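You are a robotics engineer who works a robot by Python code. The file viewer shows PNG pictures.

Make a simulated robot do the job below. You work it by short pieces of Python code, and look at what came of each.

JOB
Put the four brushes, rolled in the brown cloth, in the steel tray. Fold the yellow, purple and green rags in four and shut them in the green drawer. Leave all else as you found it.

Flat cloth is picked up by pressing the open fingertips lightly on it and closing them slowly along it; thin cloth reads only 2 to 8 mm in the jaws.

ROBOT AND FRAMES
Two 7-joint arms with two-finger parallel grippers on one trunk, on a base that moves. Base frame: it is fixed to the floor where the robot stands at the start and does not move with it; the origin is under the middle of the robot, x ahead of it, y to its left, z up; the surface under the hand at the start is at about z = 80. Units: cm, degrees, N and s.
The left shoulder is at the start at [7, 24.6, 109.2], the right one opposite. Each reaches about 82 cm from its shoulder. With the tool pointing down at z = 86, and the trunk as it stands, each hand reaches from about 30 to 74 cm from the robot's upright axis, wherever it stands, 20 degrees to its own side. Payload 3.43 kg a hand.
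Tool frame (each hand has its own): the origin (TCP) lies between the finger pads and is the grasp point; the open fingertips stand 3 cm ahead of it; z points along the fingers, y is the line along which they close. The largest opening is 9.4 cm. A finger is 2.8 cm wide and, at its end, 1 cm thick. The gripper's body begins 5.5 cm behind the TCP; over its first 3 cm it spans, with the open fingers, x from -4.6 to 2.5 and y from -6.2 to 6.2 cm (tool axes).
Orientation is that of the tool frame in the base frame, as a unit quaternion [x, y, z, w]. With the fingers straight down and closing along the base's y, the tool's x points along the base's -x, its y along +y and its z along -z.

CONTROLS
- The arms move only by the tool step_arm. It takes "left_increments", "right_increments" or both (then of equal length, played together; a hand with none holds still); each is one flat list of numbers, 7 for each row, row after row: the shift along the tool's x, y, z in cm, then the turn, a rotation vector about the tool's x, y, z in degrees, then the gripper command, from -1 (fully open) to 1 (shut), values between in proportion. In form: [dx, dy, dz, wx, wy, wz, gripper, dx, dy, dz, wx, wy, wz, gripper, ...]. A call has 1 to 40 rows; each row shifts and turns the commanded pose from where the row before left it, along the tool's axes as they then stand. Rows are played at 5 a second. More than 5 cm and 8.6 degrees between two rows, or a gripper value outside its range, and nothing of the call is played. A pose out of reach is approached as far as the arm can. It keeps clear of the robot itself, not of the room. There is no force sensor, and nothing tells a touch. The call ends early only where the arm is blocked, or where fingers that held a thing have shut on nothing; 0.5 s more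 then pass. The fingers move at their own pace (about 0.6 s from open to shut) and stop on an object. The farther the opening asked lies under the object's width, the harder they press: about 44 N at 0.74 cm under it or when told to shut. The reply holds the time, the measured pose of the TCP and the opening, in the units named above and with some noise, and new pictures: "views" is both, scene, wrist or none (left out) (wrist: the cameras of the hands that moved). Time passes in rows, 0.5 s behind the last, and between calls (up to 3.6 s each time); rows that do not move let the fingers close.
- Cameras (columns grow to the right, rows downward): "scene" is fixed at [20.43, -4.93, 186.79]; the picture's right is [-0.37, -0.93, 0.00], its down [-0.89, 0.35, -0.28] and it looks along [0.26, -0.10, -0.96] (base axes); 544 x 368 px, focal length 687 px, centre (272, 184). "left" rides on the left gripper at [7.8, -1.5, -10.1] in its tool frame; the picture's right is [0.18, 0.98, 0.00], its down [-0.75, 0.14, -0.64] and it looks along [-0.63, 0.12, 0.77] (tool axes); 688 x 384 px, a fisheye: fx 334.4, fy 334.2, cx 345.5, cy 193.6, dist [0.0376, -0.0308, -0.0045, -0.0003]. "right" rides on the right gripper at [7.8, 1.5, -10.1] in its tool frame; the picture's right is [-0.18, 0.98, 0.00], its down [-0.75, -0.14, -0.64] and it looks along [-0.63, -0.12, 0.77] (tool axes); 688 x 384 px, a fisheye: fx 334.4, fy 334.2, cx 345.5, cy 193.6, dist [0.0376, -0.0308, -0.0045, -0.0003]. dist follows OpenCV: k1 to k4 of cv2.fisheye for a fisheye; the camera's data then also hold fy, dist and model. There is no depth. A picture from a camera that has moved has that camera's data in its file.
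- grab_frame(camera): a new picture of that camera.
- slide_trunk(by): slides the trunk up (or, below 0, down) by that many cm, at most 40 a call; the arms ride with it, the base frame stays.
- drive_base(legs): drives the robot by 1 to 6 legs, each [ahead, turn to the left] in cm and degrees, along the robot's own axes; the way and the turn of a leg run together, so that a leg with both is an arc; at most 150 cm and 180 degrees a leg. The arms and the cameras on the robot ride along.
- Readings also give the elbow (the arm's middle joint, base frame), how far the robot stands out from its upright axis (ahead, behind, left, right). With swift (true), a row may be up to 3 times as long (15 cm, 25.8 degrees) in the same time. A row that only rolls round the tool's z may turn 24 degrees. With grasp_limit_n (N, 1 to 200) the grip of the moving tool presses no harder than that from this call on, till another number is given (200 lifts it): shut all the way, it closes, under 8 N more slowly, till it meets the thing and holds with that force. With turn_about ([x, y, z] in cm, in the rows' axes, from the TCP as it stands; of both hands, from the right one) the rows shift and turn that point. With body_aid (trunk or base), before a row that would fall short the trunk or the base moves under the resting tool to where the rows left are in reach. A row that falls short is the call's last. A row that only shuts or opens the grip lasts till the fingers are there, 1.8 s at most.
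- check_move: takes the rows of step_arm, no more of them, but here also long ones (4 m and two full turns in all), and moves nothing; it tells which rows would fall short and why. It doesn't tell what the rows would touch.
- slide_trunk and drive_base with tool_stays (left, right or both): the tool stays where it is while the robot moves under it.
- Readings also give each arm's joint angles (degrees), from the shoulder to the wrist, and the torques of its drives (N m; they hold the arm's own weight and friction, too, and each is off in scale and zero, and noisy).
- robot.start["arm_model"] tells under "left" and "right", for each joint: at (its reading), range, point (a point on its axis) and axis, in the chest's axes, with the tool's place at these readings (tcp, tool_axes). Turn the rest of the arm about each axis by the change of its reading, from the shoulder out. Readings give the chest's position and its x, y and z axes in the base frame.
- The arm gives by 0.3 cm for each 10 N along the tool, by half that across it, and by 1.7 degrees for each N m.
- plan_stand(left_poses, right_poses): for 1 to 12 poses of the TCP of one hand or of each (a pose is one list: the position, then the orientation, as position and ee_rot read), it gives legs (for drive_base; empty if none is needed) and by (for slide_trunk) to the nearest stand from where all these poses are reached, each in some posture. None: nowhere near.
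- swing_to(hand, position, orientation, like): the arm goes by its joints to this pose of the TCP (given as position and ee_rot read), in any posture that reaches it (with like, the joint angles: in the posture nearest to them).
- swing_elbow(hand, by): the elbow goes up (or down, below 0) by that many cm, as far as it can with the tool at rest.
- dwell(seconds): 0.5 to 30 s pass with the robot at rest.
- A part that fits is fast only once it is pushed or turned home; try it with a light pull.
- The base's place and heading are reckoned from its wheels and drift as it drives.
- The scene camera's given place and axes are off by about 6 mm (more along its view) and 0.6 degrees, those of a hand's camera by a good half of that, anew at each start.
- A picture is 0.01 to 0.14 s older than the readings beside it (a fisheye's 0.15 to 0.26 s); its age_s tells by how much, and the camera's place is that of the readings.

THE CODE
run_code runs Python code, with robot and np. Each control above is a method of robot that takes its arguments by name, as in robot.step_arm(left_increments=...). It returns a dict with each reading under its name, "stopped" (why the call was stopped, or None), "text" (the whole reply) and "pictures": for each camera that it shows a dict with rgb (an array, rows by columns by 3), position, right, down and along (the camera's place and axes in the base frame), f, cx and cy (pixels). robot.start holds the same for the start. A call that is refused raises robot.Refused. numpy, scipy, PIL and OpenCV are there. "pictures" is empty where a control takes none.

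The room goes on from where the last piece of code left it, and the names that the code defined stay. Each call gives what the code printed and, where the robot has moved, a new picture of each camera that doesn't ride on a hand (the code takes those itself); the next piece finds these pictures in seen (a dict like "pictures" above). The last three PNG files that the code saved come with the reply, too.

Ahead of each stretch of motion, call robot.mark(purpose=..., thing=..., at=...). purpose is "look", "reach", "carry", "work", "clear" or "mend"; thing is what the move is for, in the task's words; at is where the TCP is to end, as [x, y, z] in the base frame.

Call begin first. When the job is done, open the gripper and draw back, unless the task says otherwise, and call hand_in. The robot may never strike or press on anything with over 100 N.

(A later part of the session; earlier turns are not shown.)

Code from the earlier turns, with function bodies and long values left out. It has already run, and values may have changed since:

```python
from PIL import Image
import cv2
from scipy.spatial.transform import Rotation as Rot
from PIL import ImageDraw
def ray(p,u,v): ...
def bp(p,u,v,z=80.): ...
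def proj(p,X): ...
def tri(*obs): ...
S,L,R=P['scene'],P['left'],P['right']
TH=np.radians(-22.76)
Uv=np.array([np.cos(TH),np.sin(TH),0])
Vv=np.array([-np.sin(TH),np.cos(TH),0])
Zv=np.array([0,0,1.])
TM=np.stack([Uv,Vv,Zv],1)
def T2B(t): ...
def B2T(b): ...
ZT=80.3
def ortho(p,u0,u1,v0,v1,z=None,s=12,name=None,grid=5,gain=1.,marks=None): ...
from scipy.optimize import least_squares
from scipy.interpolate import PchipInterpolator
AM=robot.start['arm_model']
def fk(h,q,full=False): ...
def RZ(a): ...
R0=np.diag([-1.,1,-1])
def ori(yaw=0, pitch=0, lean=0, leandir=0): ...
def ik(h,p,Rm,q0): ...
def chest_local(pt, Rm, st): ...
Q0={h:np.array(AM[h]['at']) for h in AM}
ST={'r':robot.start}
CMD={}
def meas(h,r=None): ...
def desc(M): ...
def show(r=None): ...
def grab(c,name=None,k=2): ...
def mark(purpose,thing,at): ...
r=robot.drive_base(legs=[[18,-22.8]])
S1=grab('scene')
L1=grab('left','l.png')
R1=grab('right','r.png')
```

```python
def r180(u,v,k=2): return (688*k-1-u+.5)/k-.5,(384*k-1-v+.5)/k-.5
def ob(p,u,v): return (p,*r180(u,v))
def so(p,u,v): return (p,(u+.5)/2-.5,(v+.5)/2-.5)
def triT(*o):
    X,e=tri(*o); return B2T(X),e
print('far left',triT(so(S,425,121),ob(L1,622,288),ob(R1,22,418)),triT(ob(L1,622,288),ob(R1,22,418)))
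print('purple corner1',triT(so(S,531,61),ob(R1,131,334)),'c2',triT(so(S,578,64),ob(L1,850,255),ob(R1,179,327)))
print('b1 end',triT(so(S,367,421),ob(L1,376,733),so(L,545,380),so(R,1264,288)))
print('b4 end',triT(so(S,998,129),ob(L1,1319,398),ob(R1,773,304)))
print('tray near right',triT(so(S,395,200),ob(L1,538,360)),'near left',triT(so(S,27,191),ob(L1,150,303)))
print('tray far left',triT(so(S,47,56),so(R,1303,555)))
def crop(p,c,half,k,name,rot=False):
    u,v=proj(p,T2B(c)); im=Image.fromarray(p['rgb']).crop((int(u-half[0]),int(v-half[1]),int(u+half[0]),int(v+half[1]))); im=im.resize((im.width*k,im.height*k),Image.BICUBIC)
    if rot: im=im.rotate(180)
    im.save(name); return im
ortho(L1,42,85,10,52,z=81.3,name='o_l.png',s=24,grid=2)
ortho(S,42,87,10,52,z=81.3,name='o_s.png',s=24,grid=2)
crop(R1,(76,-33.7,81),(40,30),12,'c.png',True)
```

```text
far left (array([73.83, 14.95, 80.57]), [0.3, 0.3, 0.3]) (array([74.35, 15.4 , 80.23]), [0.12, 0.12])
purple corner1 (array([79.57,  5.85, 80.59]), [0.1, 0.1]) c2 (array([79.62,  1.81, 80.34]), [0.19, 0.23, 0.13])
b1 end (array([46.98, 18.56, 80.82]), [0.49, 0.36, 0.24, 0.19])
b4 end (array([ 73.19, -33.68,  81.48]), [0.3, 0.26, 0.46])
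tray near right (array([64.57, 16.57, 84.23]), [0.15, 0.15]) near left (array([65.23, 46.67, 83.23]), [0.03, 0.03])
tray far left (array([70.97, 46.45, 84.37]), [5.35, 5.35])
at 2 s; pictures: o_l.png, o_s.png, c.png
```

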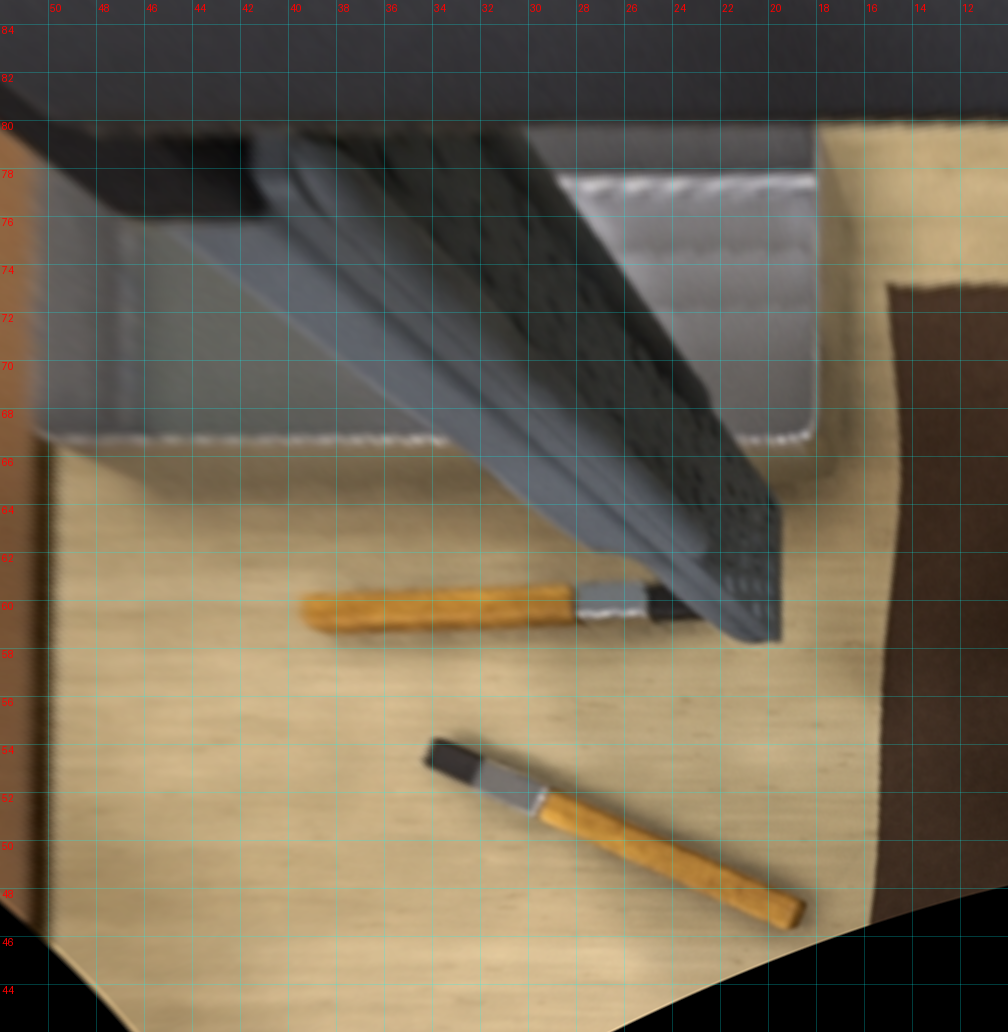

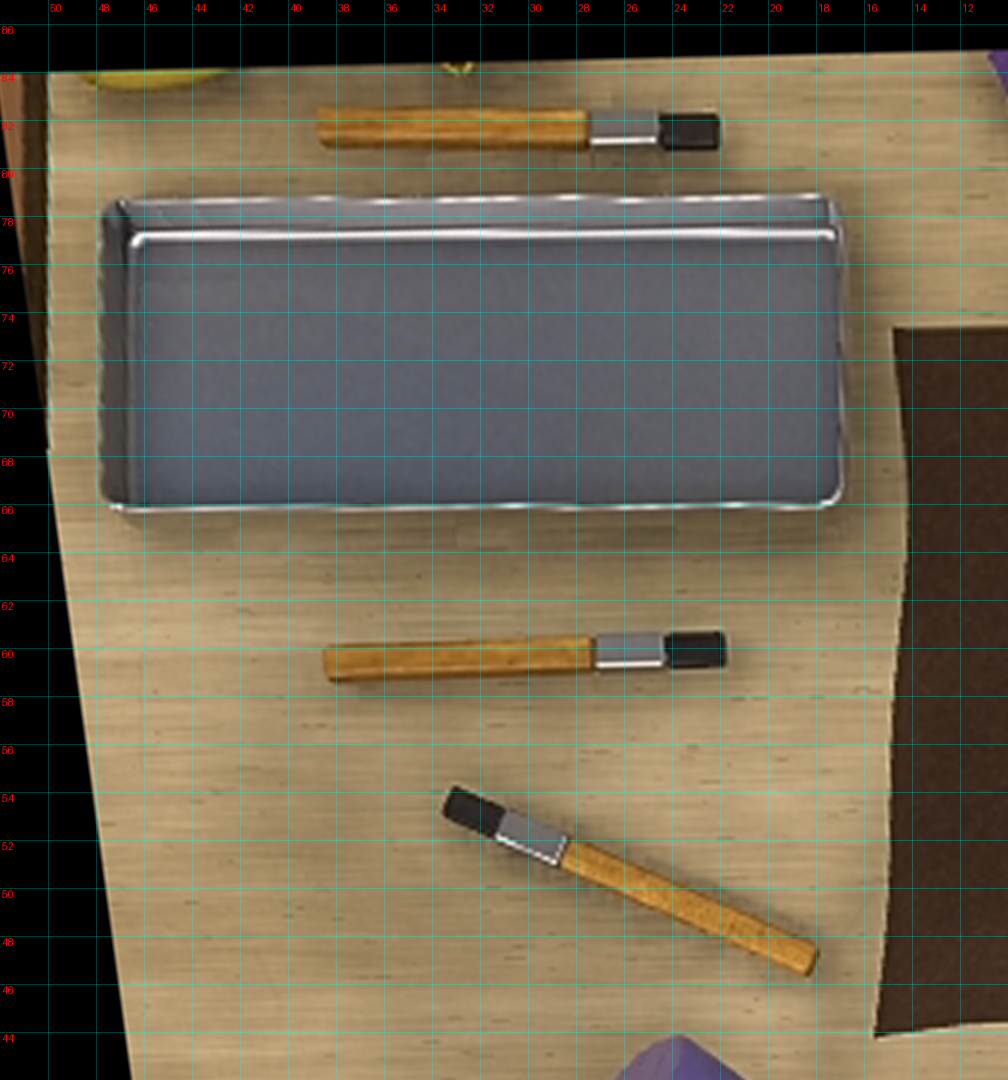

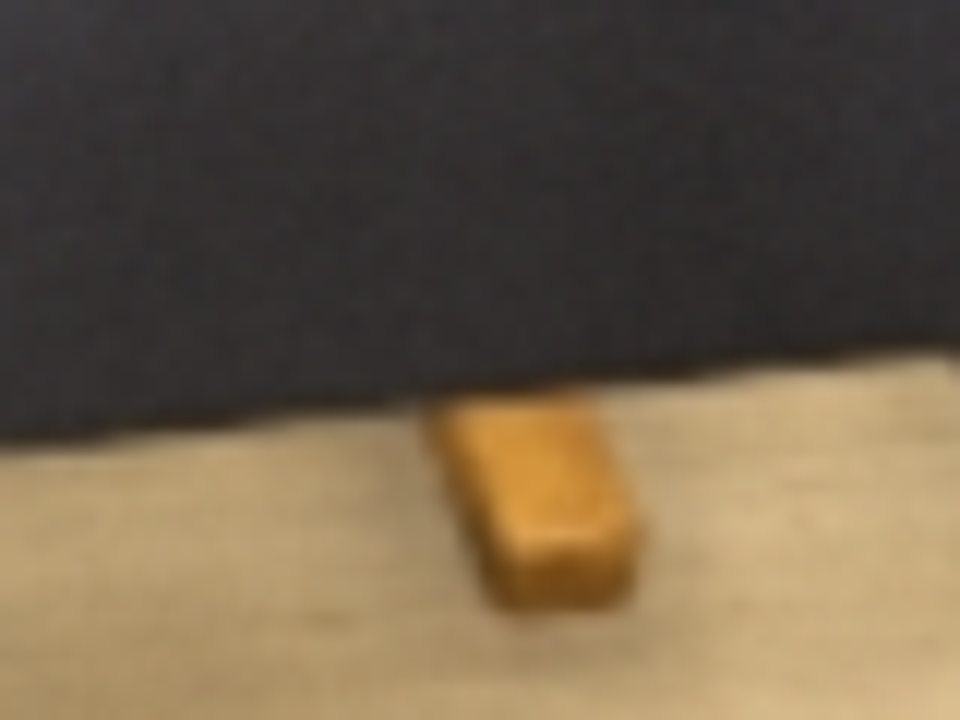

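```python
from scipy.interpolate import CubicHermiteSpline
# state: [U,V,h of the fingertips' centre above table, yaw, lean to +U, lean to +V, opening]
def sR(s): return Rot.from_rotvec(np.radians([s[5],-s[4],0])).as_matrix()@RZ(s[3])@R0
def sP(s): return np.array([s[0],s[1],s[2]+ZT])-3*sR(s)[:,2]
def mstate(h,r=None):
    r=r or ST['r']; p,M=meas(h,r); z=M[:,2]; t=p+3*z
    a=np.degrees(np.arccos(np.clip(-z[2],-1,1))); n=max(np.hypot(z[0],z[1]),1e-9); lu,lv=a*z[0]/n,a*z[1]/n
    Y=Rot.from_rotvec(np.radians([lv,-lu,0])).as_matrix().T@M@R0.T
    yaw=np.degrees(np.arctan2(Y[1,0],Y[0,0]))
    if h in CMD: yaw+=360*round((CMD[h][3]-yaw)/360)
    return np.array([t[0],t[1],t[2]-ZT,yaw,lu,lv,r[h+'_width']])
for h in('left','right'): CMD[h]=mstate(h)
def W(n,**k): return (n,k)
IDX=dict(u=0,v=1,h=2,yaw=3,lu=4,lv=5,w=6)
def states(h,wps,s0=None):
    s=(CMD[h] if s0 is None else s0).copy(); ts=[0]; ss=[s.copy()]
    for n,k in wps:
        for a,b in k.items():
            if a[0]=='d': s[IDX[a[1:]]]+=b
            else: s[IDX[a]]=b
        ts.append(ts[-1]+n); ss.append(s.copy())
    ts=np.array(ts,float); ss=np.array(ss)
    if len(ts)>2: d=PchipInterpolator(ts,ss).derivative()(ts)
    else: d=np.zeros_like(ss)
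    sl=np.diff(ss,axis=0)/np.diff(ts)[:,None]
    d[0]=0.5*sl[0]; d[-1]=0.3*sl[-1]
    return CubicHermiteSpline(ts,ss,d)(np.arange(1,int(ts[-1])+1))
def rows(h,SS,base):
    p,M=base; out=[]
    for s in SS:
        p2,M2=sP(s),sR(s)
        out.append(np.r_[M.T@(p2-p),np.degrees(Rot.from_matrix(M.T@M2).as_rotvec()),np.clip(1-2*s[6]/9.4,-1,1)]); p,M=p2,M2
    return np.array(out)
def plan(left=None,right=None,frm='cmd'):
    SS={h:states(h,w) for h,w in(('left',left),('right',right)) if w}
    n=max(len(v) for v in SS.values()); kw={}
    for h in SS:
        SS[h]=np.r_[SS[h],np.repeat(SS[h][-1:],n-len(SS[h]),0)]
        rw=rows(h,SS[h],meas(h) if frm=='meas' else (sP(CMD[h]),sR(CMD[h])))
        a=np.linalg.norm(rw[:,:3],axis=1).max(); b=np.linalg.norm(rw[:,3:6],axis=1).max()
        if a>5 or b>8.6: raise ValueError(f'{h} too fast {a:.2f} {b:.2f} rows {np.linalg.norm(rw[:,:3],axis=1).argmax()} {np.linalg.norm(rw[:,3:6],axis=1).argmax()}')
        kw[h+'_increments']=[float(x) for x in rw.ravel()]
    return SS,kw
def check(left=None,right=None,frm='cmd'):
    SS,kw=plan(left,right,frm); r=robot.check_move(**kw); print('check:',r['text']); return r
def st():
    r=ST['r']
    for h in('left','right'): print(h,'meas',mstate(h),'err',(mstate(h)-CMD[h])[:6],'q',np.round(r[h+'_joint angles']),'tq',np.array(r[h+'_joint torques']))
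    print('t',r['clock'],'chest z',r['chest position'][2],'stopped',r['stopped'])
def go(left=None,right=None,frm='cmd',quiet=False,**kw2):
    SS,kw=plan(left,right,frm)
    r=robot.step_arm(**kw,views='none',**kw2); ST['r']=r
    for h in SS: CMD[h]=SS[h][-1].copy()
    if r['stopped']:
        print('STOPPED',r['text'])
        for h in SS:
            w=CMD[h][6]; CMD[h]=mstate(h); CMD[h][6]=w
    if not quiet: st()
    return r
def mk(purpose,thing,u,v,h): mark(purpose,thing,(u,v,h+ZT+3))
lw=[W(11,u=50.35,v=26.1,h=6,yaw=66.2,lu=0,lv=0,w=3.8)]
rw=[W(11,u=78.5,v=-32.8,h=9,yaw=0,lu=0,lv=0,w=3.8)]
check(lw,rw)
mk('reach','brushes',50.35,26.1,6)
go(lw,rw)
L2=grab('left','l.png'); R2=grab('right','r.png')
```

```text
check: every row is in reach
left meas [50.34 26.05  5.95 66.3  -0.16 -0.16  3.7 ] err [-0.01 -0.05 -0.05  0.1  -0.16 -0.16] q [146.  64.  31. 143.  75.  83. -72.] tq [ 6.93 -6.29  6.39 -0.73 -0.16 -0.05  0.  ]
right meas [ 78.56 -32.83   8.97  -0.2   -0.09  -0.13   3.7 ] err [ 0.06 -0.03 -0.03 -0.2  -0.09 -0.13] q [118.  41.  44.  68. -34. -90.  41.] tq [15.95 -3.7   4.81 -2.79 -0.1  -0.11 -0.03]
t 5.2 chest z 109.24 stopped None
at 5 s; pictures: scene, l.png, r.png
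```

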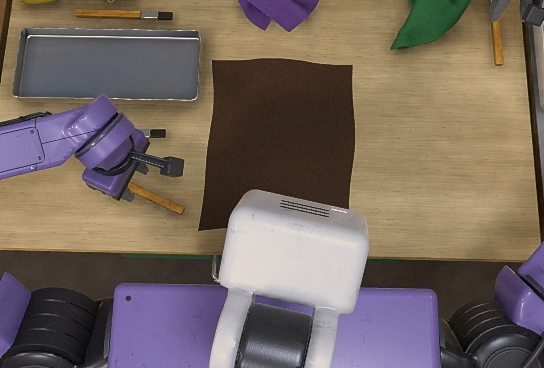

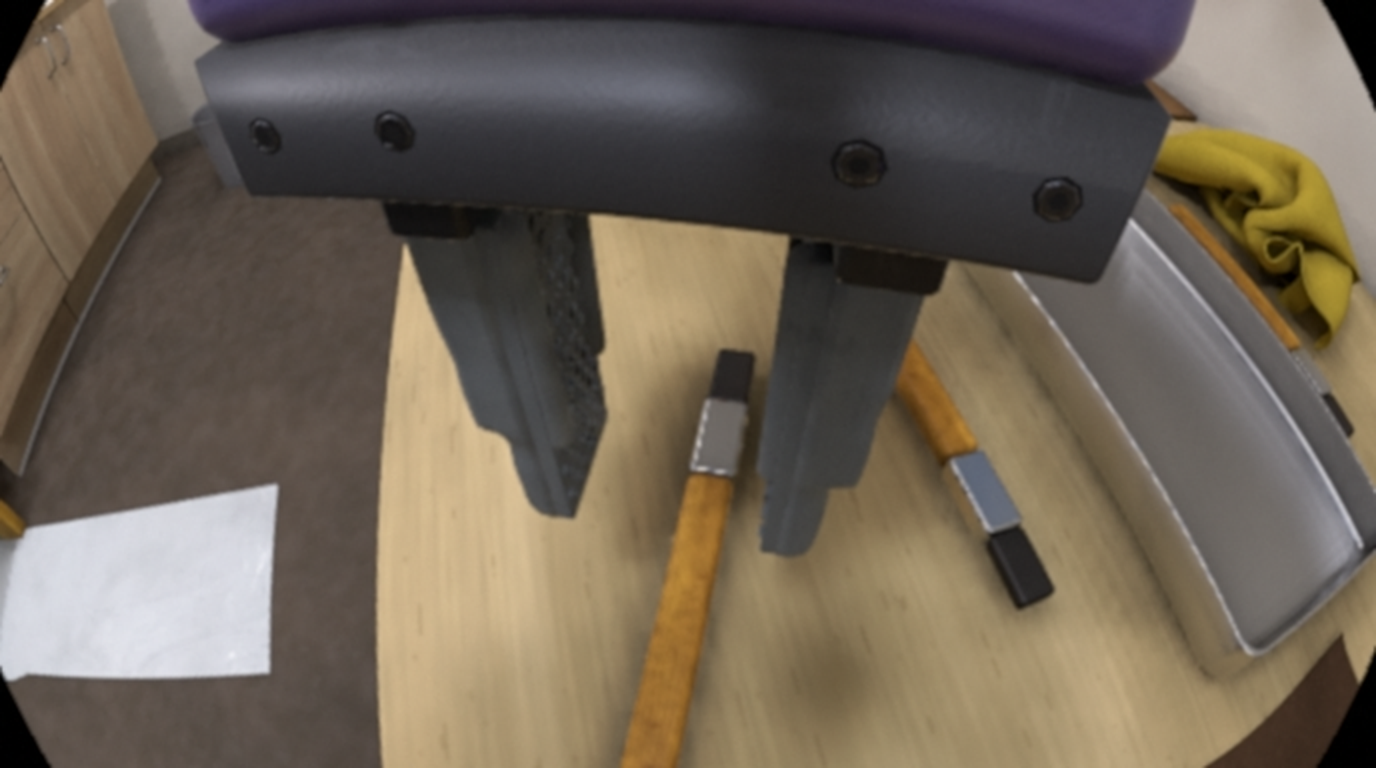

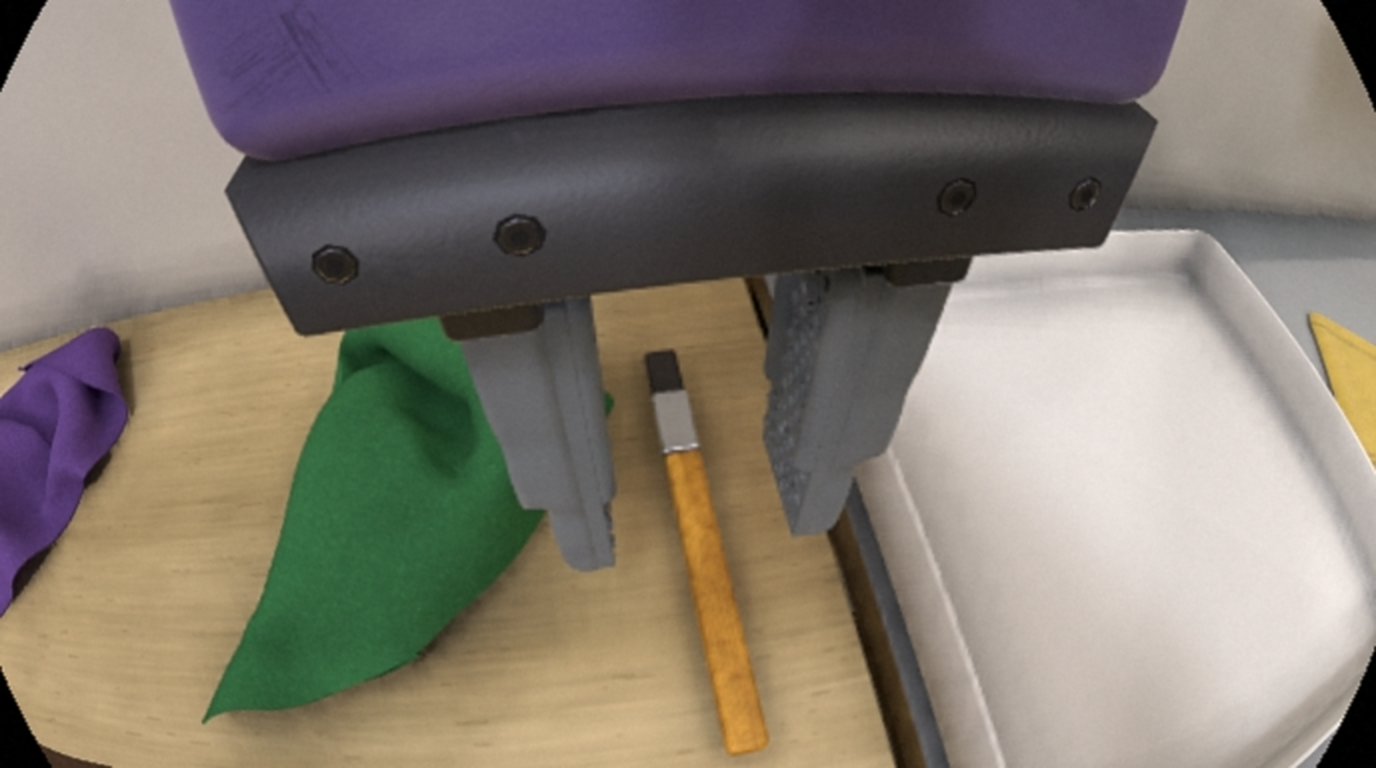

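```python
def toolpts(h,r,pts):
    p=np.array(r[h+'_position']); M=Rot.from_quat(r[h+'_ee_rot']).as_matrix(); return p+np.array(pts)@M.T
ims=[]
for h,p in(('left',L2),('right',R2)):
    w=3.7/2
    X=toolpts(h,ST['r'],[[x,y,z] for x in(-1.4,1.4) for y in(-w-1,-w,w,w+1) for z in(3,)]+[[x,y,0] for x in(-1.4,1.4) for y in(-w,w)])
    px=proj(p,X); k=6; x0,y0=240,80
    im=Image.fromarray(p['rgb']).crop((x0,y0,x0+220,y0+130)).resize((220*k,130*k),Image.BICUBIC); d=ImageDraw.Draw(im)
    for u,v in px:
        a,b=(u-x0+.5)*k,(v-y0+.5)*k; d.ellipse([a-3,b-3,a+3,b+3],outline='red')
    ims.append(np.array(im))
Image.fromarray(np.vstack(ims)).save('c.png')
ortho(L2,42,66,14,42,z=81.3,name='o_l.png',s=32,grid=2)
ortho(R2,70,102,-40,12,z=81.3,name='o_r.png',s=24,grid=2)
print('b1 bristle',triT(ob(L2,737,352),ob(L1,188,503),so(S,184,339)))
print('b1 ferrule/handle',triT(ob(L2,711,474),ob(L1,232,563)))
print('b2 ferrule/handle',triT(ob(L2,966,456),ob(L1,323,432),so(S,265,266)))
print('b4 end',triT(ob(R2,747,748),ob(R1,775,297)))
print('green tip',triT(ob(R2,203,722),so(S,780,98)))
```

```text
b1 bristle (array([53.44, 32.87, 82.42]), [0.26, 0.07, 0.32])
b1 ferrule/handle (array([51.63, 28.6 , 82.05]), [0.07, 0.07])
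b2 ferrule/handle (array([59.32, 26.82, 82.73]), [0.1, 0.11, 0.01])
b4 end (array([ 73.71, -34.  ,  80.81]), [0.07, 0.07])
green tip (array([ 75.86, -15.31,  81.59]), [0.04, 0.04])
at 5 s; pictures: c.png, o_l.png, o_r.png
```

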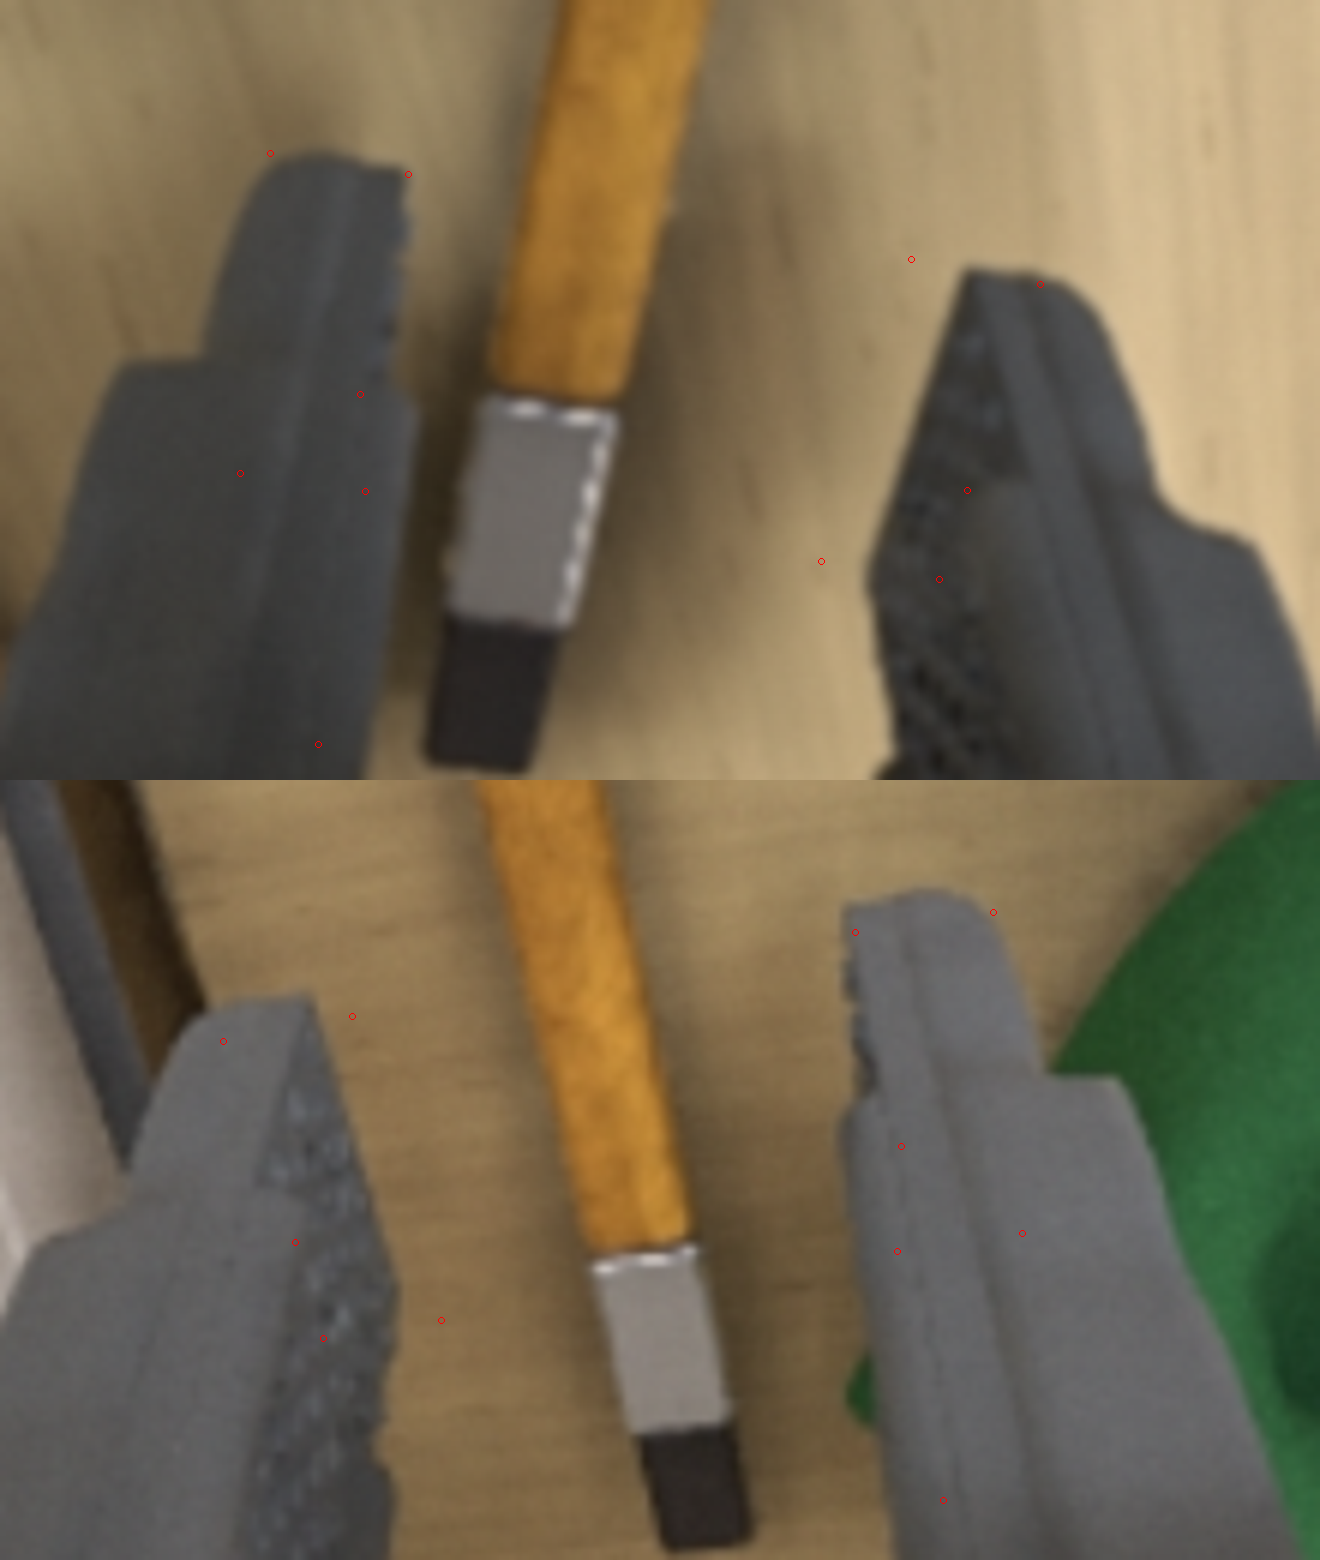

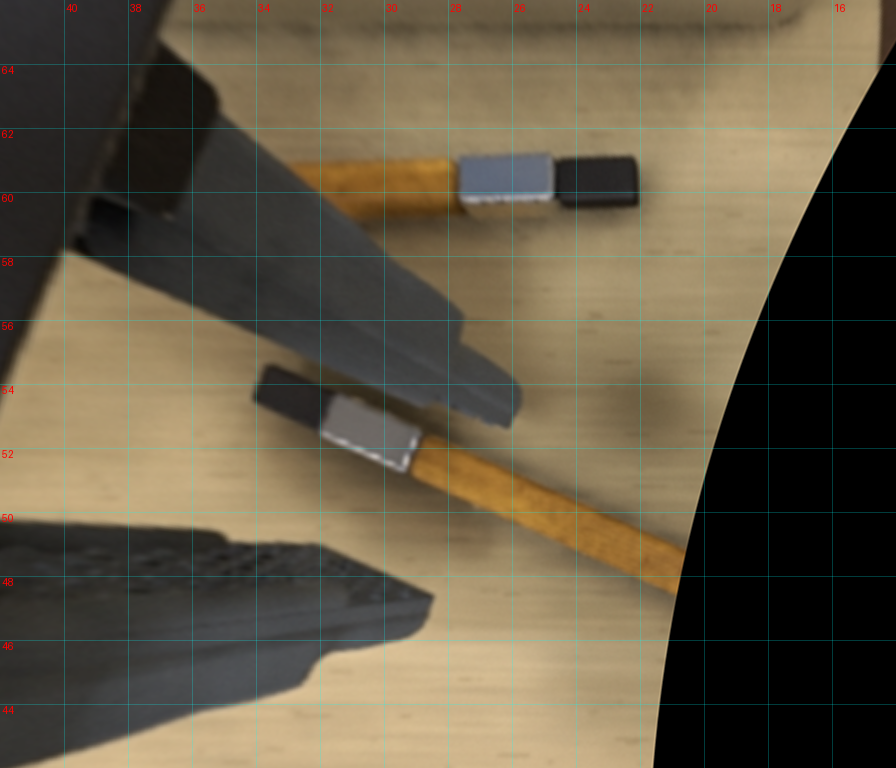

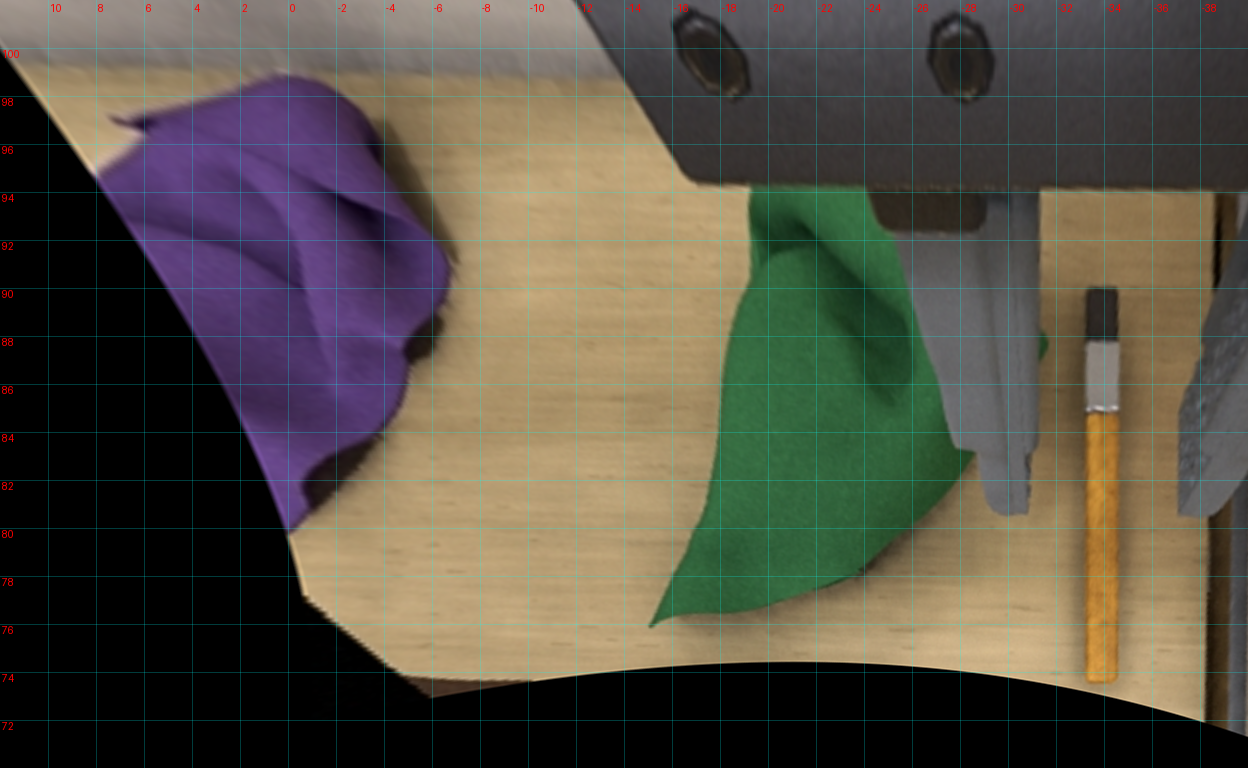

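```python
def camdict(p,**k):
    q=dict(p); q.update(k); return q
def adj(p,c):
    A=np.stack([p['right'],p['down'],p['along']],1); Uu,_,Vt=np.linalg.svd(A); A=Uu@Vt
    A2=A@Rot.from_rotvec(np.radians(c[3:6])).as_matrix()
    return camdict(p,position=p['position']+A@c[:3],right=A2[:,0],down=A2[:,1],along=A2[:,2])
def shiftcam(p,d):  # true-world camera -> present reckoned frame
    Rz=RZ(d[2]); c=np.array([50,-20,0.])
    return camdict(p,position=Rz@(p['position']-c)+c+np.array([d[0],d[1],0]),right=Rz@p['right'],down=Rz@p['down'],along=Rz@p['along'])
def strip(p): return {k:v for k,v in p.items() if k!='rgb'}
VW={'S':(strip(S),'scene',0),'L':(strip(L),'left',0),'R':(strip(R),'right',0),'L1':(strip(L1),'left',1),'R1':(strip(R1),'right',1),'L2':(strip(L2),'left',1),'R2':(strip(R2),'right',1)}
def o_(n,u,v):
    return (n,*( ((u+.5)/2-.5,(v+.5)/2-.5) if n in('S','L','R') else r180(u,v)))
PTS={'A':[o_('S',698,472),o_('L',125,99),o_('R',837,27)],
'B':[o_('S',398,461),o_('L',525,309),o_('R',1261,225)],
'C':[o_('S',705,130),o_('L',107,447)],
'D':[o_('S',425,121),o_('L1',622,288),o_('R1',22,418)],
'E':[o_('S',531,61),o_('R1',131,334)],
'F':[o_('S',578,64),o_('L1',850,255),o_('R1',179,327)],
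'G':[o_('S',780,98),o_('R2',203,722)],
'H':[o_('L2',966,456),o_('L1',323,430),o_('S',265,266)],
'I':[o_('L2',711,474),o_('L1',232,563),o_('S',241,364),o_('L',671,511)],
'J':[o_('R2',747,748),o_('R1',775,299),o_('S',998,127)],
'K':[o_('L2',737,352),o_('L1',188,503),o_('S',184,339)],
'M':[o_('S',395,199),o_('L1',538,360),o_('L2',1250,654)]}
def c6(x,y,row): return (240+x/6-.5,80+(y-780*row)/6-.5)
FT=[('L2','left',(1.4,-1,3),c6(407,168,0)),('L2','left',(1.4,1,3),c6(966,266,0)),('L2','left',(-1.4,1,3),c6(866,575,0)),
    ('R2','right',(1.4,-1,3),c6(313,993,1)),('R2','right',(1.4,1,3),c6(843,905,1)),('R2','right',(-1.4,-1,3),c6(398,1295,1))]
r2=ST['r']
names=list(PTS)
def unpack(x): return dict(scene=x[0:6],left=x[6:12],right=x[12:18]),x[18:21],x[21],x[22],x[23],x[24],x[25:].reshape(-1,3)
def res(x):
    cal,d,zc,zb,gap,tz,X=unpack(x); out=[]
    cams={n:(shiftcam(adj(p,cal[c]),d) if e==0 else adj(p,cal[c])) for n,(p,c,e) in VW.items()}
    for i,n in enumerate(names):
        for v,a,b in PTS[n]: out+=list((proj(cams[v],X[i])-[a,b])/(0.6 if v=='S' else 0.9))
        if n in 'ABCD': out.append((X[i,2]-zc)/0.05)
        if n in 'HIJ': out.append((X[i,2]-zb)/0.07)
    out.append((zb-zc-0.9)/0.2)
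    for v,h,t,px in FT: out+=list((proj(cams[v],toolpts(h,r2,[[t[0],t[1]*(1.85+gap),t[2]+tz]])[0])-px)/0.7)
    out+=list(cal['scene']/[.5,.5,1,.5,.5,.5])+list(cal['left']/.25)+list(cal['right']/.25)+list(d/[.5,.5,.5])+[tz/0.1]
    return np.array(out)
x0=np.r_[np.zeros(21),80.3,81.3,0.2,0,np.array([tri(*[(VW[v][0],a,b) for v,a,b in PTS[n]])[0] for n in names]).ravel()]
sol=least_squares(res,x0); CAL,DR,zc,zb,gap,tz,X=unpack(sol.x)
cov=np.linalg.inv(sol.jac.T@sol.jac)
print(CAL,DR,'zc',zc,np.sqrt(cov[21,21]),'zb',zb,gap,tz,'cost',sol.cost,len(sol.fun))
for n,x in zip(names,X): print(n,B2T(x))
```

```text
{'scene': array([-0.08, -0.11, -1.03, -0.09, -0.21,  0.47]), 'left': array([-0.21, -0.16,  0.52, -0.25,  0.07,  0.22]), 'right': array([ 0.26,  0.2 , -0.07, -0.12, -0.13, -0.37])} [ 0.22 -0.19 -0.15] zc 80.29176070417172 0.17290921983904445 zb 81.07604273481732 0.1262871395075729 -0.04035532350805679 cost 19.59839703154886 110
A [43.69 -7.92 80.29]
B [44.3  16.07 80.29]
C [73.64 -9.   80.29]
D [74.21 15.13 80.3 ]
E [79.87  6.07 80.59]
F [79.77  1.89 80.35]
G [ 75.94 -15.27  81.76]
H [60.44 27.71 81.08]
I [52.04 29.14 81.09]
J [ 73.88 -33.83  81.05]
K [54.2  33.95 81.01]
M [66.05 17.23 82.47]
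at 5 s; pictures: none, as the robot has not moved
```

```python
for h in CMD: CMD[h][2]+=ZT-80.0
ZT=80.0
def cal(p,c): return shiftcam(adj(p,CAL[c]),DR) if c=='scene' else adj(p,CAL[c])
def grab(c,name=None,k=2):
    p=cal(robot.grab_frame(camera=c)['pictures'][c],c)
    if name:
        im=Image.fromarray(p['rgb']); im=im.resize((im.width*k,im.height*k),Image.LANCZOS)
        if c!='scene': im=im.rotate(180)
        im.save(name)
    return p
Sc=cal(S,'scene'); L2c=cal(L2,'left'); R2c=cal(R2,'right')
for n,pp in dict(b1=[(184,339),(367,421)],b2=[(332,266),(126,269)],b3=[(346,31),(152,26)]).items():
    a,b=[B2T(bp(*so(Sc,*q),81.05)) for q in pp]; d=a-b; print(n,a,b,(a+b)/2,np.degrees(np.arctan2(d[1],d[0])),np.linalg.norm(d))
a,b=[B2T(bp(*ob(R2c,*q),81.05)) for q in[(661,351),(747,748)]]; d=a-b; print('b4',a,b,(a+b)/2,np.degrees(np.arctan2(d[1],d[0])))
a,b=[B2T(bp(*ob(L2c,*q),81.05)) for q in[(737,352),(651,760)]]; d=a-b; print('b1',a,b,np.degrees(np.arctan2(d[1],d[0])))
ortho(L2c,60,102,14,56,z=81.0,name='o_l.png',s=24,grid=2)
ortho(Sc,40,87,-20,52,z=80.2,name='o_s.png',s=18,grid=2)
```

```text
b1 [54.08 33.94 81.05] [47.38 18.65 81.05] [50.73 26.29 81.05] 66.3301747883799 16.6952518782098
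b2 [60.57 22.21 81.05] [60.1  39.28 81.05] [60.33 30.75 81.05] -88.43671456529124 17.07804414413815
b3 [82.41 22.24 81.05] [82.72 39.25 81.05] [82.56 30.75 81.05] -91.04581402381474 17.01516566917226
b4 [ 90.6  -33.9   81.05] [ 73.91 -33.82  81.05] [ 82.25 -33.86  81.05] -0.27721682005778453
b1 [54.23 33.9  81.05] [48.43 21.09 81.05] 65.65823336540205
at 5 s; pictures: o_l.png, o_s.png
```

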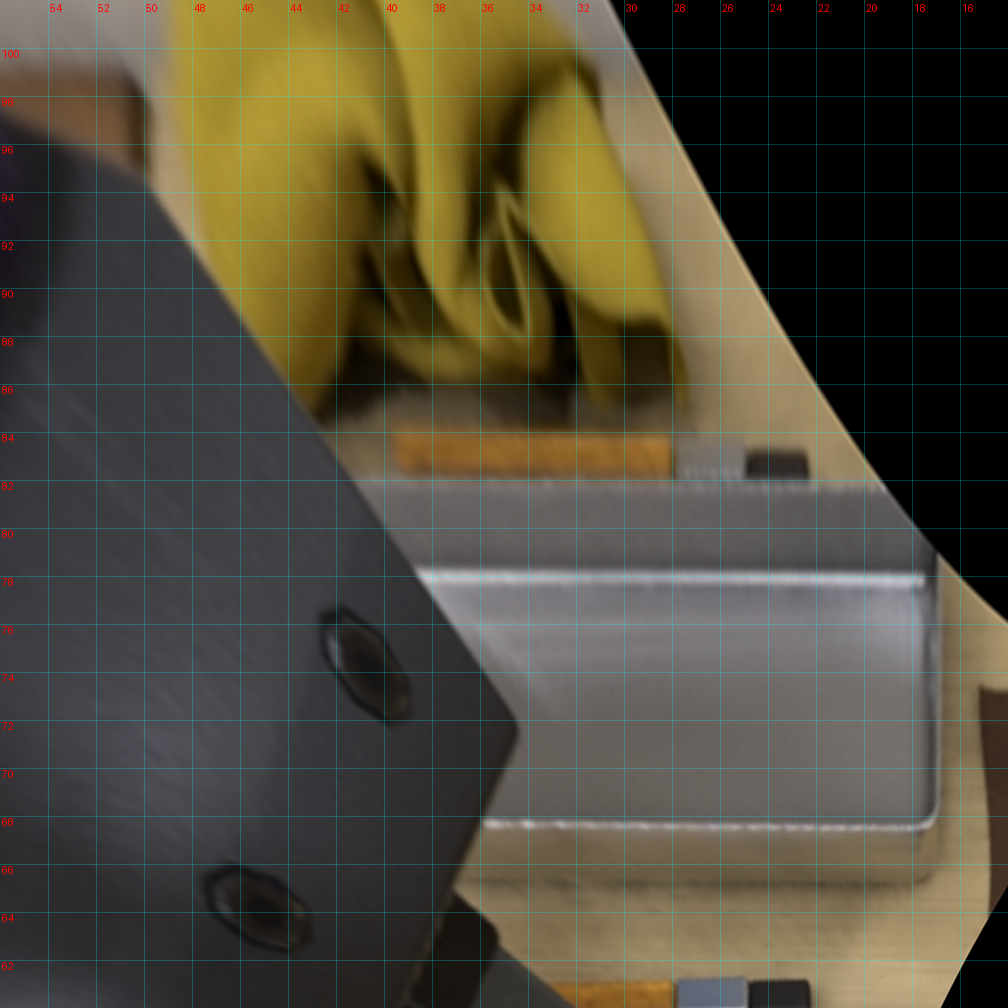

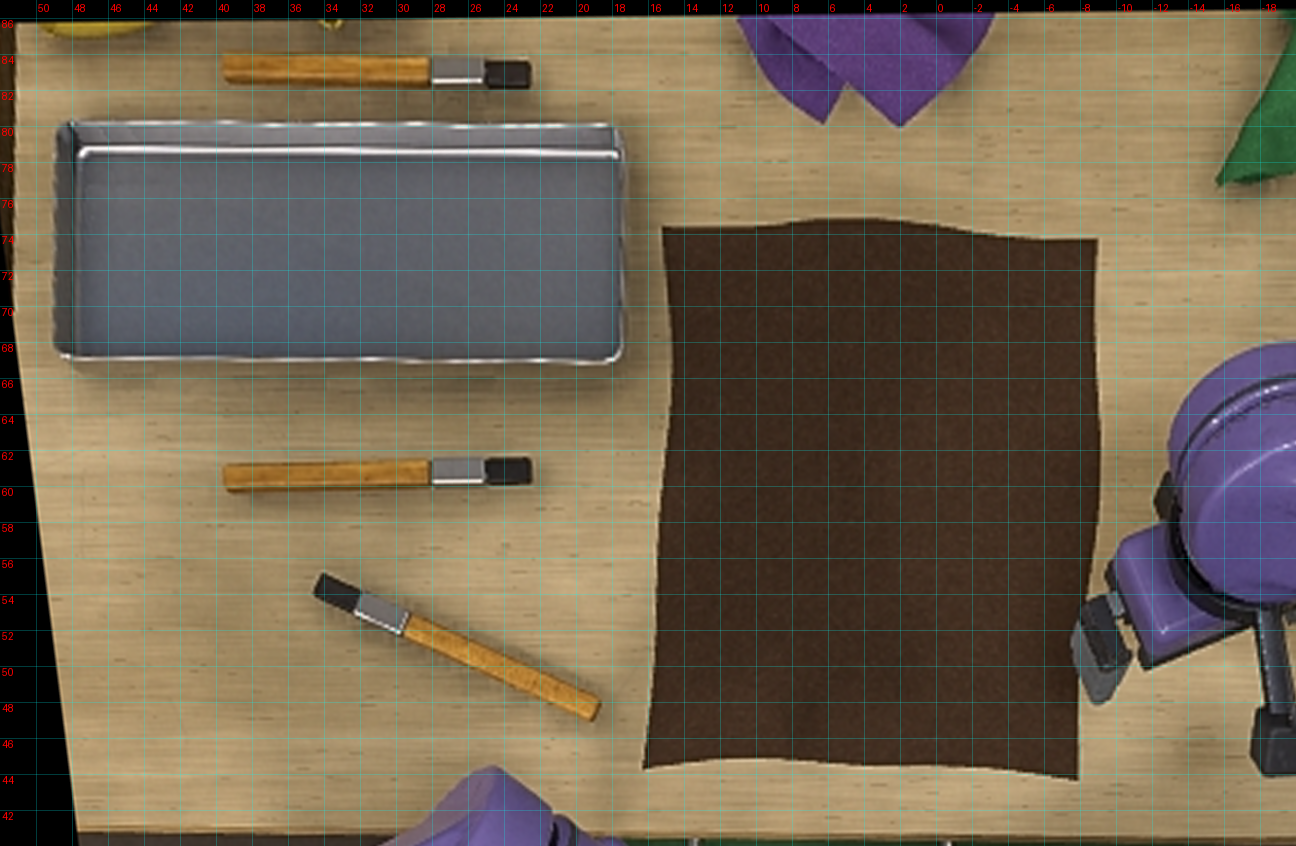

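```python
mk('reach','brushes',50.75,26.3,0.25)
go([W(4,u=50.75,v=26.3,h=2.2,yaw=66),W(3,h=0.25)],[W(4,u=82.2,v=-33.85,h=2.6,yaw=-0.3),W(3,h=0.25)])
go([W(1,w=0)],[W(1,w=0)],grasp_limit_n=20)
L3=grab('left','l.png'); R3=grab('right','r.png')
```

```text
left meas [50.76 26.31  0.27 66.3  -0.24 -0.08  3.7 ] err [ 0.01  0.01  0.02  0.3  -0.24 -0.08] q [135.  61.  29. 141.  68.  73. -65.] tq [ 7.39 -4.99  6.04  0.18 -0.29 -0.13  0.02]
right meas [ 82.29 -33.92   0.25  -0.2    0.04  -0.22   3.7 ] err [ 0.09 -0.07  0.    0.1   0.04 -0.22] q [102.  32.  45.  49. -32. -82.  30.] tq [16.98 -2.57  3.31 -3.64 -0.05 -0.12 -0.05]
t 7.1 chest z 109.24 stopped None
left meas [50.77 26.3   0.2  66.3  -0.24 -0.08  1.31] err [ 0.02 -0.   -0.05  0.3  -0.24 -0.08] q [134.  61.  29. 140.  68.  73. -65.] tq [ 7.56 -5.44  6.18 -0.01 -0.13 -0.06  0.03]
right meas [ 82.26 -33.92   0.27  -0.2    0.04  -0.22   1.31] err [ 0.06 -0.07  0.02  0.1   0.04 -0.22] q [101.  33.  47.  49. -33. -83.  31.] tq [17.07 -1.82  3.7  -3.42 -0.08 -0.3   0.03]
t 9.0 chest z 109.19 stopped None
at 9 s; pictures: scene, l.png, r.png
```

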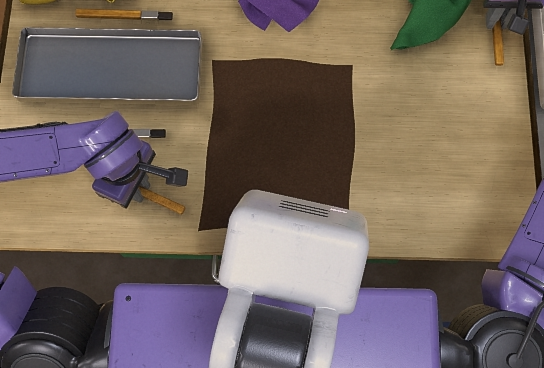

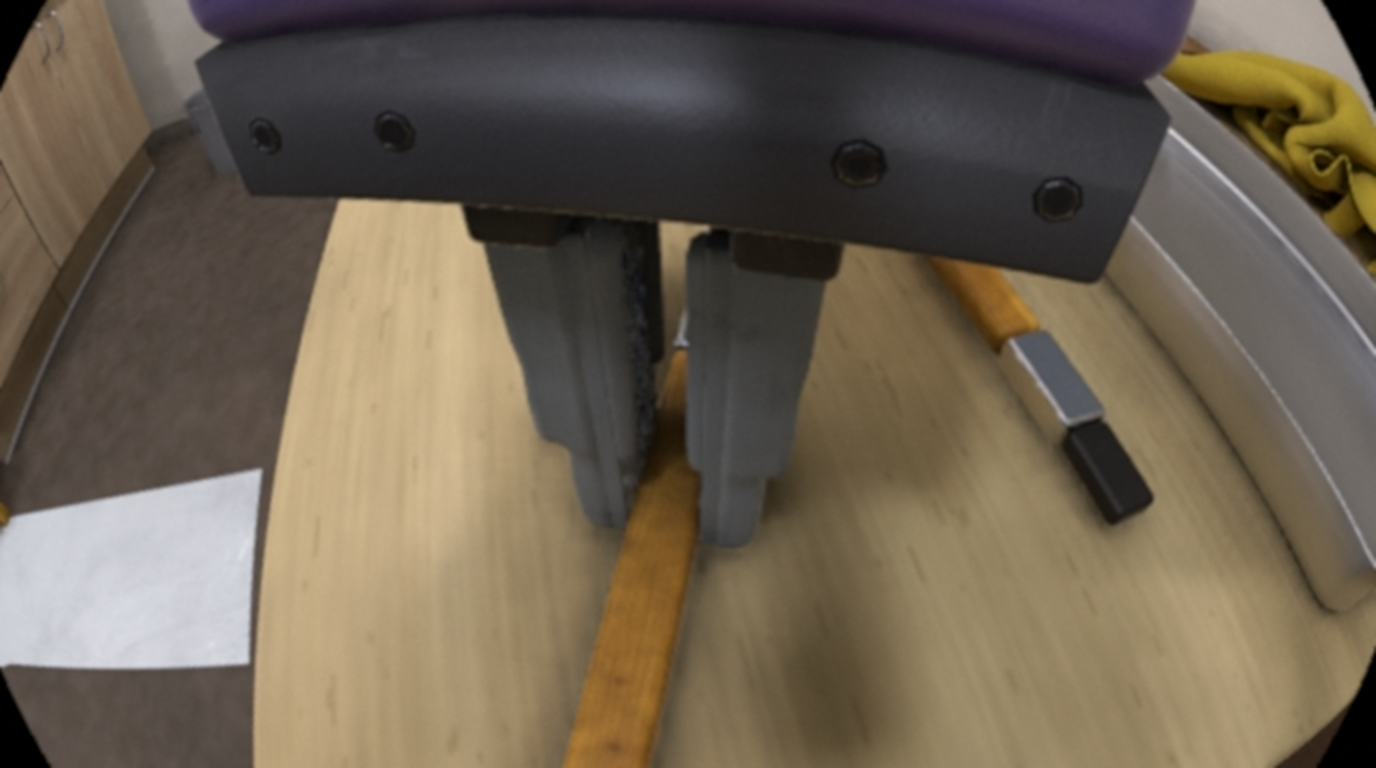

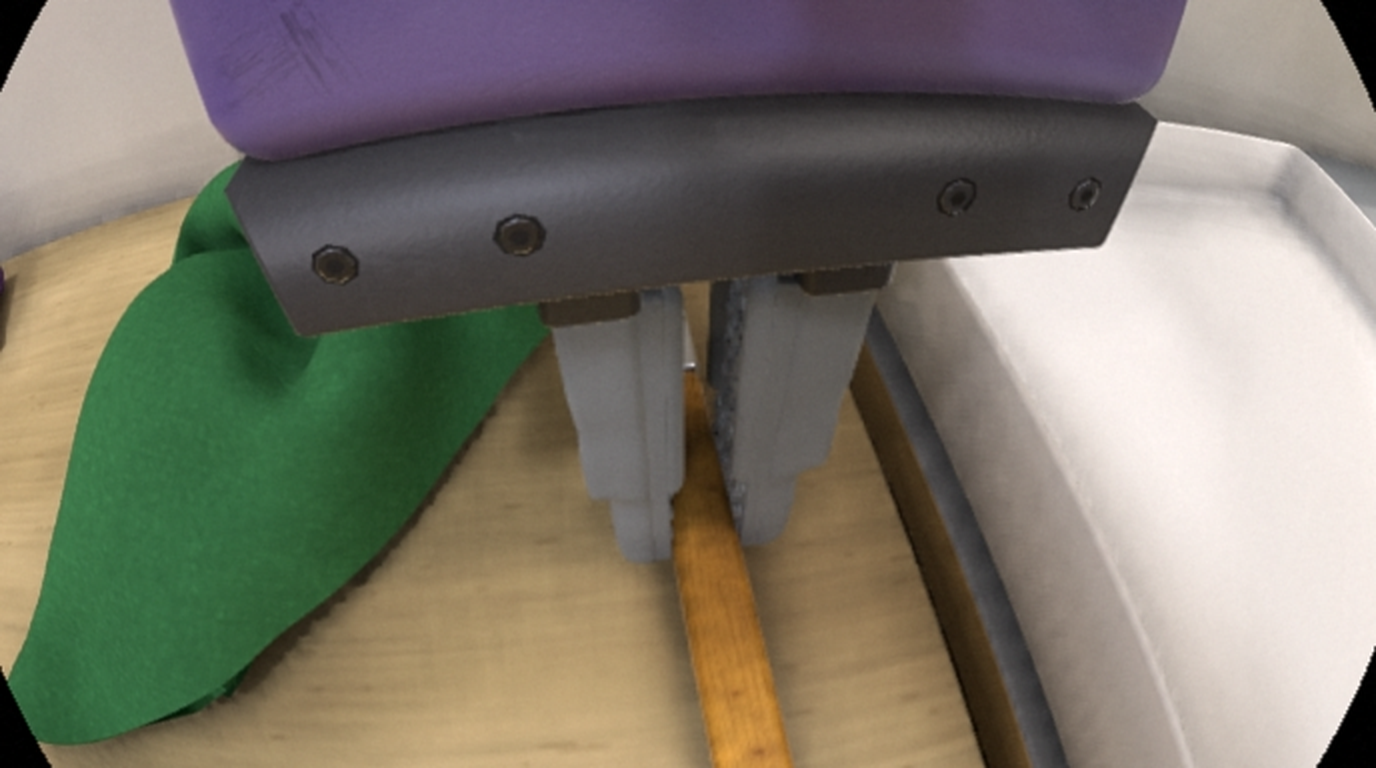

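```python
lw=[W(3,u=51.3,v=25.5,h=3.5),W(8,u=65.8,v=4.6,h=4,yaw=88.5),W(3,u=66.8,v=3.2,h=1.6,yaw=90),W(3,h=0.55)]
rw=[W(4,u=81,v=-33.3,h=6,yaw=3),W(13,u=64,v=-23,h=6,yaw=90)]
check(lw,rw)
mk('carry','brushes',66.8,3.2,0.55)
go(lw,rw)
L3=grab('left','l.png')
```

```text
Traceback (most recent call last):
  File "code12", line 4, in <module>
    check(lw,rw)
    ~~~~~^^^^^^^
  File "code7", line 46, in check
    SS,kw=plan(left,right,frm); r=robot.check_move(**kw); print('check:',r['text']); return r
          ~~~~^^^^^^^^^^^^^^^^
  File "code7", line 42, in plan
    if a>5 or b>8.6: raise ValueError(f'{h} too fast {a:.2f} {b:.2f} rows {np.linalg.norm(rw[:,:3],axis=1).argmax()} {np.linalg.norm(rw[:,3:6],axis=1).argmax()}')
                     ^^^^^^^^^^^^^^^^^^^^^^^^^^^^^^^^^^^^^^^^^^^^^^^^^^^^^^^^^^^^^^^^^^^^^^^^^^^^^^^^^^^^^^^^^^^^^^^^^^^^^^^^^^^^^^^^^^^^^^^^^^^^^^^^^^^^^^^^^^^^^
ValueError: right too fast 2.05 9.20 rows 10 10
at 9 s; pictures: none, as the robot has not moved
```

```python
def states(h,wps,s0=None,k_=1.):
    s=(CMD[h] if s0 is None else s0).copy(); ts=[0]; ss=[s.copy()]
    for n,k in wps:
        for a,b in k.items():
            if a[0]=='d': s[IDX[a[1:]]]+=b
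            else: s[IDX[a]]=b
        ts.append(ts[-1]+n); ss.append(s.copy())
    ts=np.array(ts,float); ss=np.array(ss)
    if len(ts)>2: d=PchipInterpolator(ts,ss).derivative()(ts)
    else: d=np.zeros_like(ss)
    sl=np.diff(ss,axis=0)/np.diff(ts)[:,None]
    d[0]=0.5*sl[0]; d[-1]=0.3*sl[-1]
    N=int(np.ceil(ts[-1]*k_-1e-6))
    return CubicHermiteSpline(ts,ss,d)(np.minimum(np.arange(1,N+1)/k_,ts[-1]))
def plan(left=None,right=None,frm='cmd'):
    for k_ in np.arange(1,2.5,0.04):
        SS={h:states(h,w,k_=k_) for h,w in(('left',left),('right',right)) if w}
        n=max(len(v) for v in SS.values()); kw={}; ok=True
        for h in SS:
            SS[h]=np.r_[SS[h],np.repeat(SS[h][-1:],n-len(SS[h]),0)]
            rw=rows(h,SS[h],meas(h) if frm=='meas' else (sP(CMD[h]),sR(CMD[h])))
            a=np.linalg.norm(rw[:,:3],axis=1).max(); b=np.linalg.norm(rw[:,3:6],axis=1).max()
            if a>4.95 or b>8.55: ok=False
            kw[h+'_increments']=[float(x) for x in rw.ravel()]
        if ok:
            if n>40: raise ValueError(f'too long {n}')
            return SS,kw
    raise ValueError('too fast')
def cgo(left=None,right=None,**k):
    r=check(left,right)
    if 'every row is in reach' not in r['text']: raise RuntimeError('not in reach')
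    return go(left,right,**k)
mk('carry','brushes',66.8,3.2,0.55)
cgo(lw,rw)
L3=grab('left','l.png')
```

```text
check: every row is in reach
left meas [66.86  3.22  0.5  89.92  0.06  0.1   1.31] err [ 0.06  0.02 -0.05 -0.08  0.06  0.1 ] q [108.   9.  58.  87.  90.  75. -43.] tq [14.01  3.02  7.36 -1.65 -0.18 -0.06 -0.03]
right meas [ 64.09 -23.09   6.01  89.92   0.19  -0.13   1.31] err [ 0.09 -0.09  0.01 -0.08  0.19 -0.13] q [121.  60.  52. 114. -54. -89. -16.] tq [11.86 -4.43  6.47 -0.38  0.06 -0.28  0.05]
t 13.5 chest z 109.18 stopped None
at 13 s; pictures: scene, l.png
```

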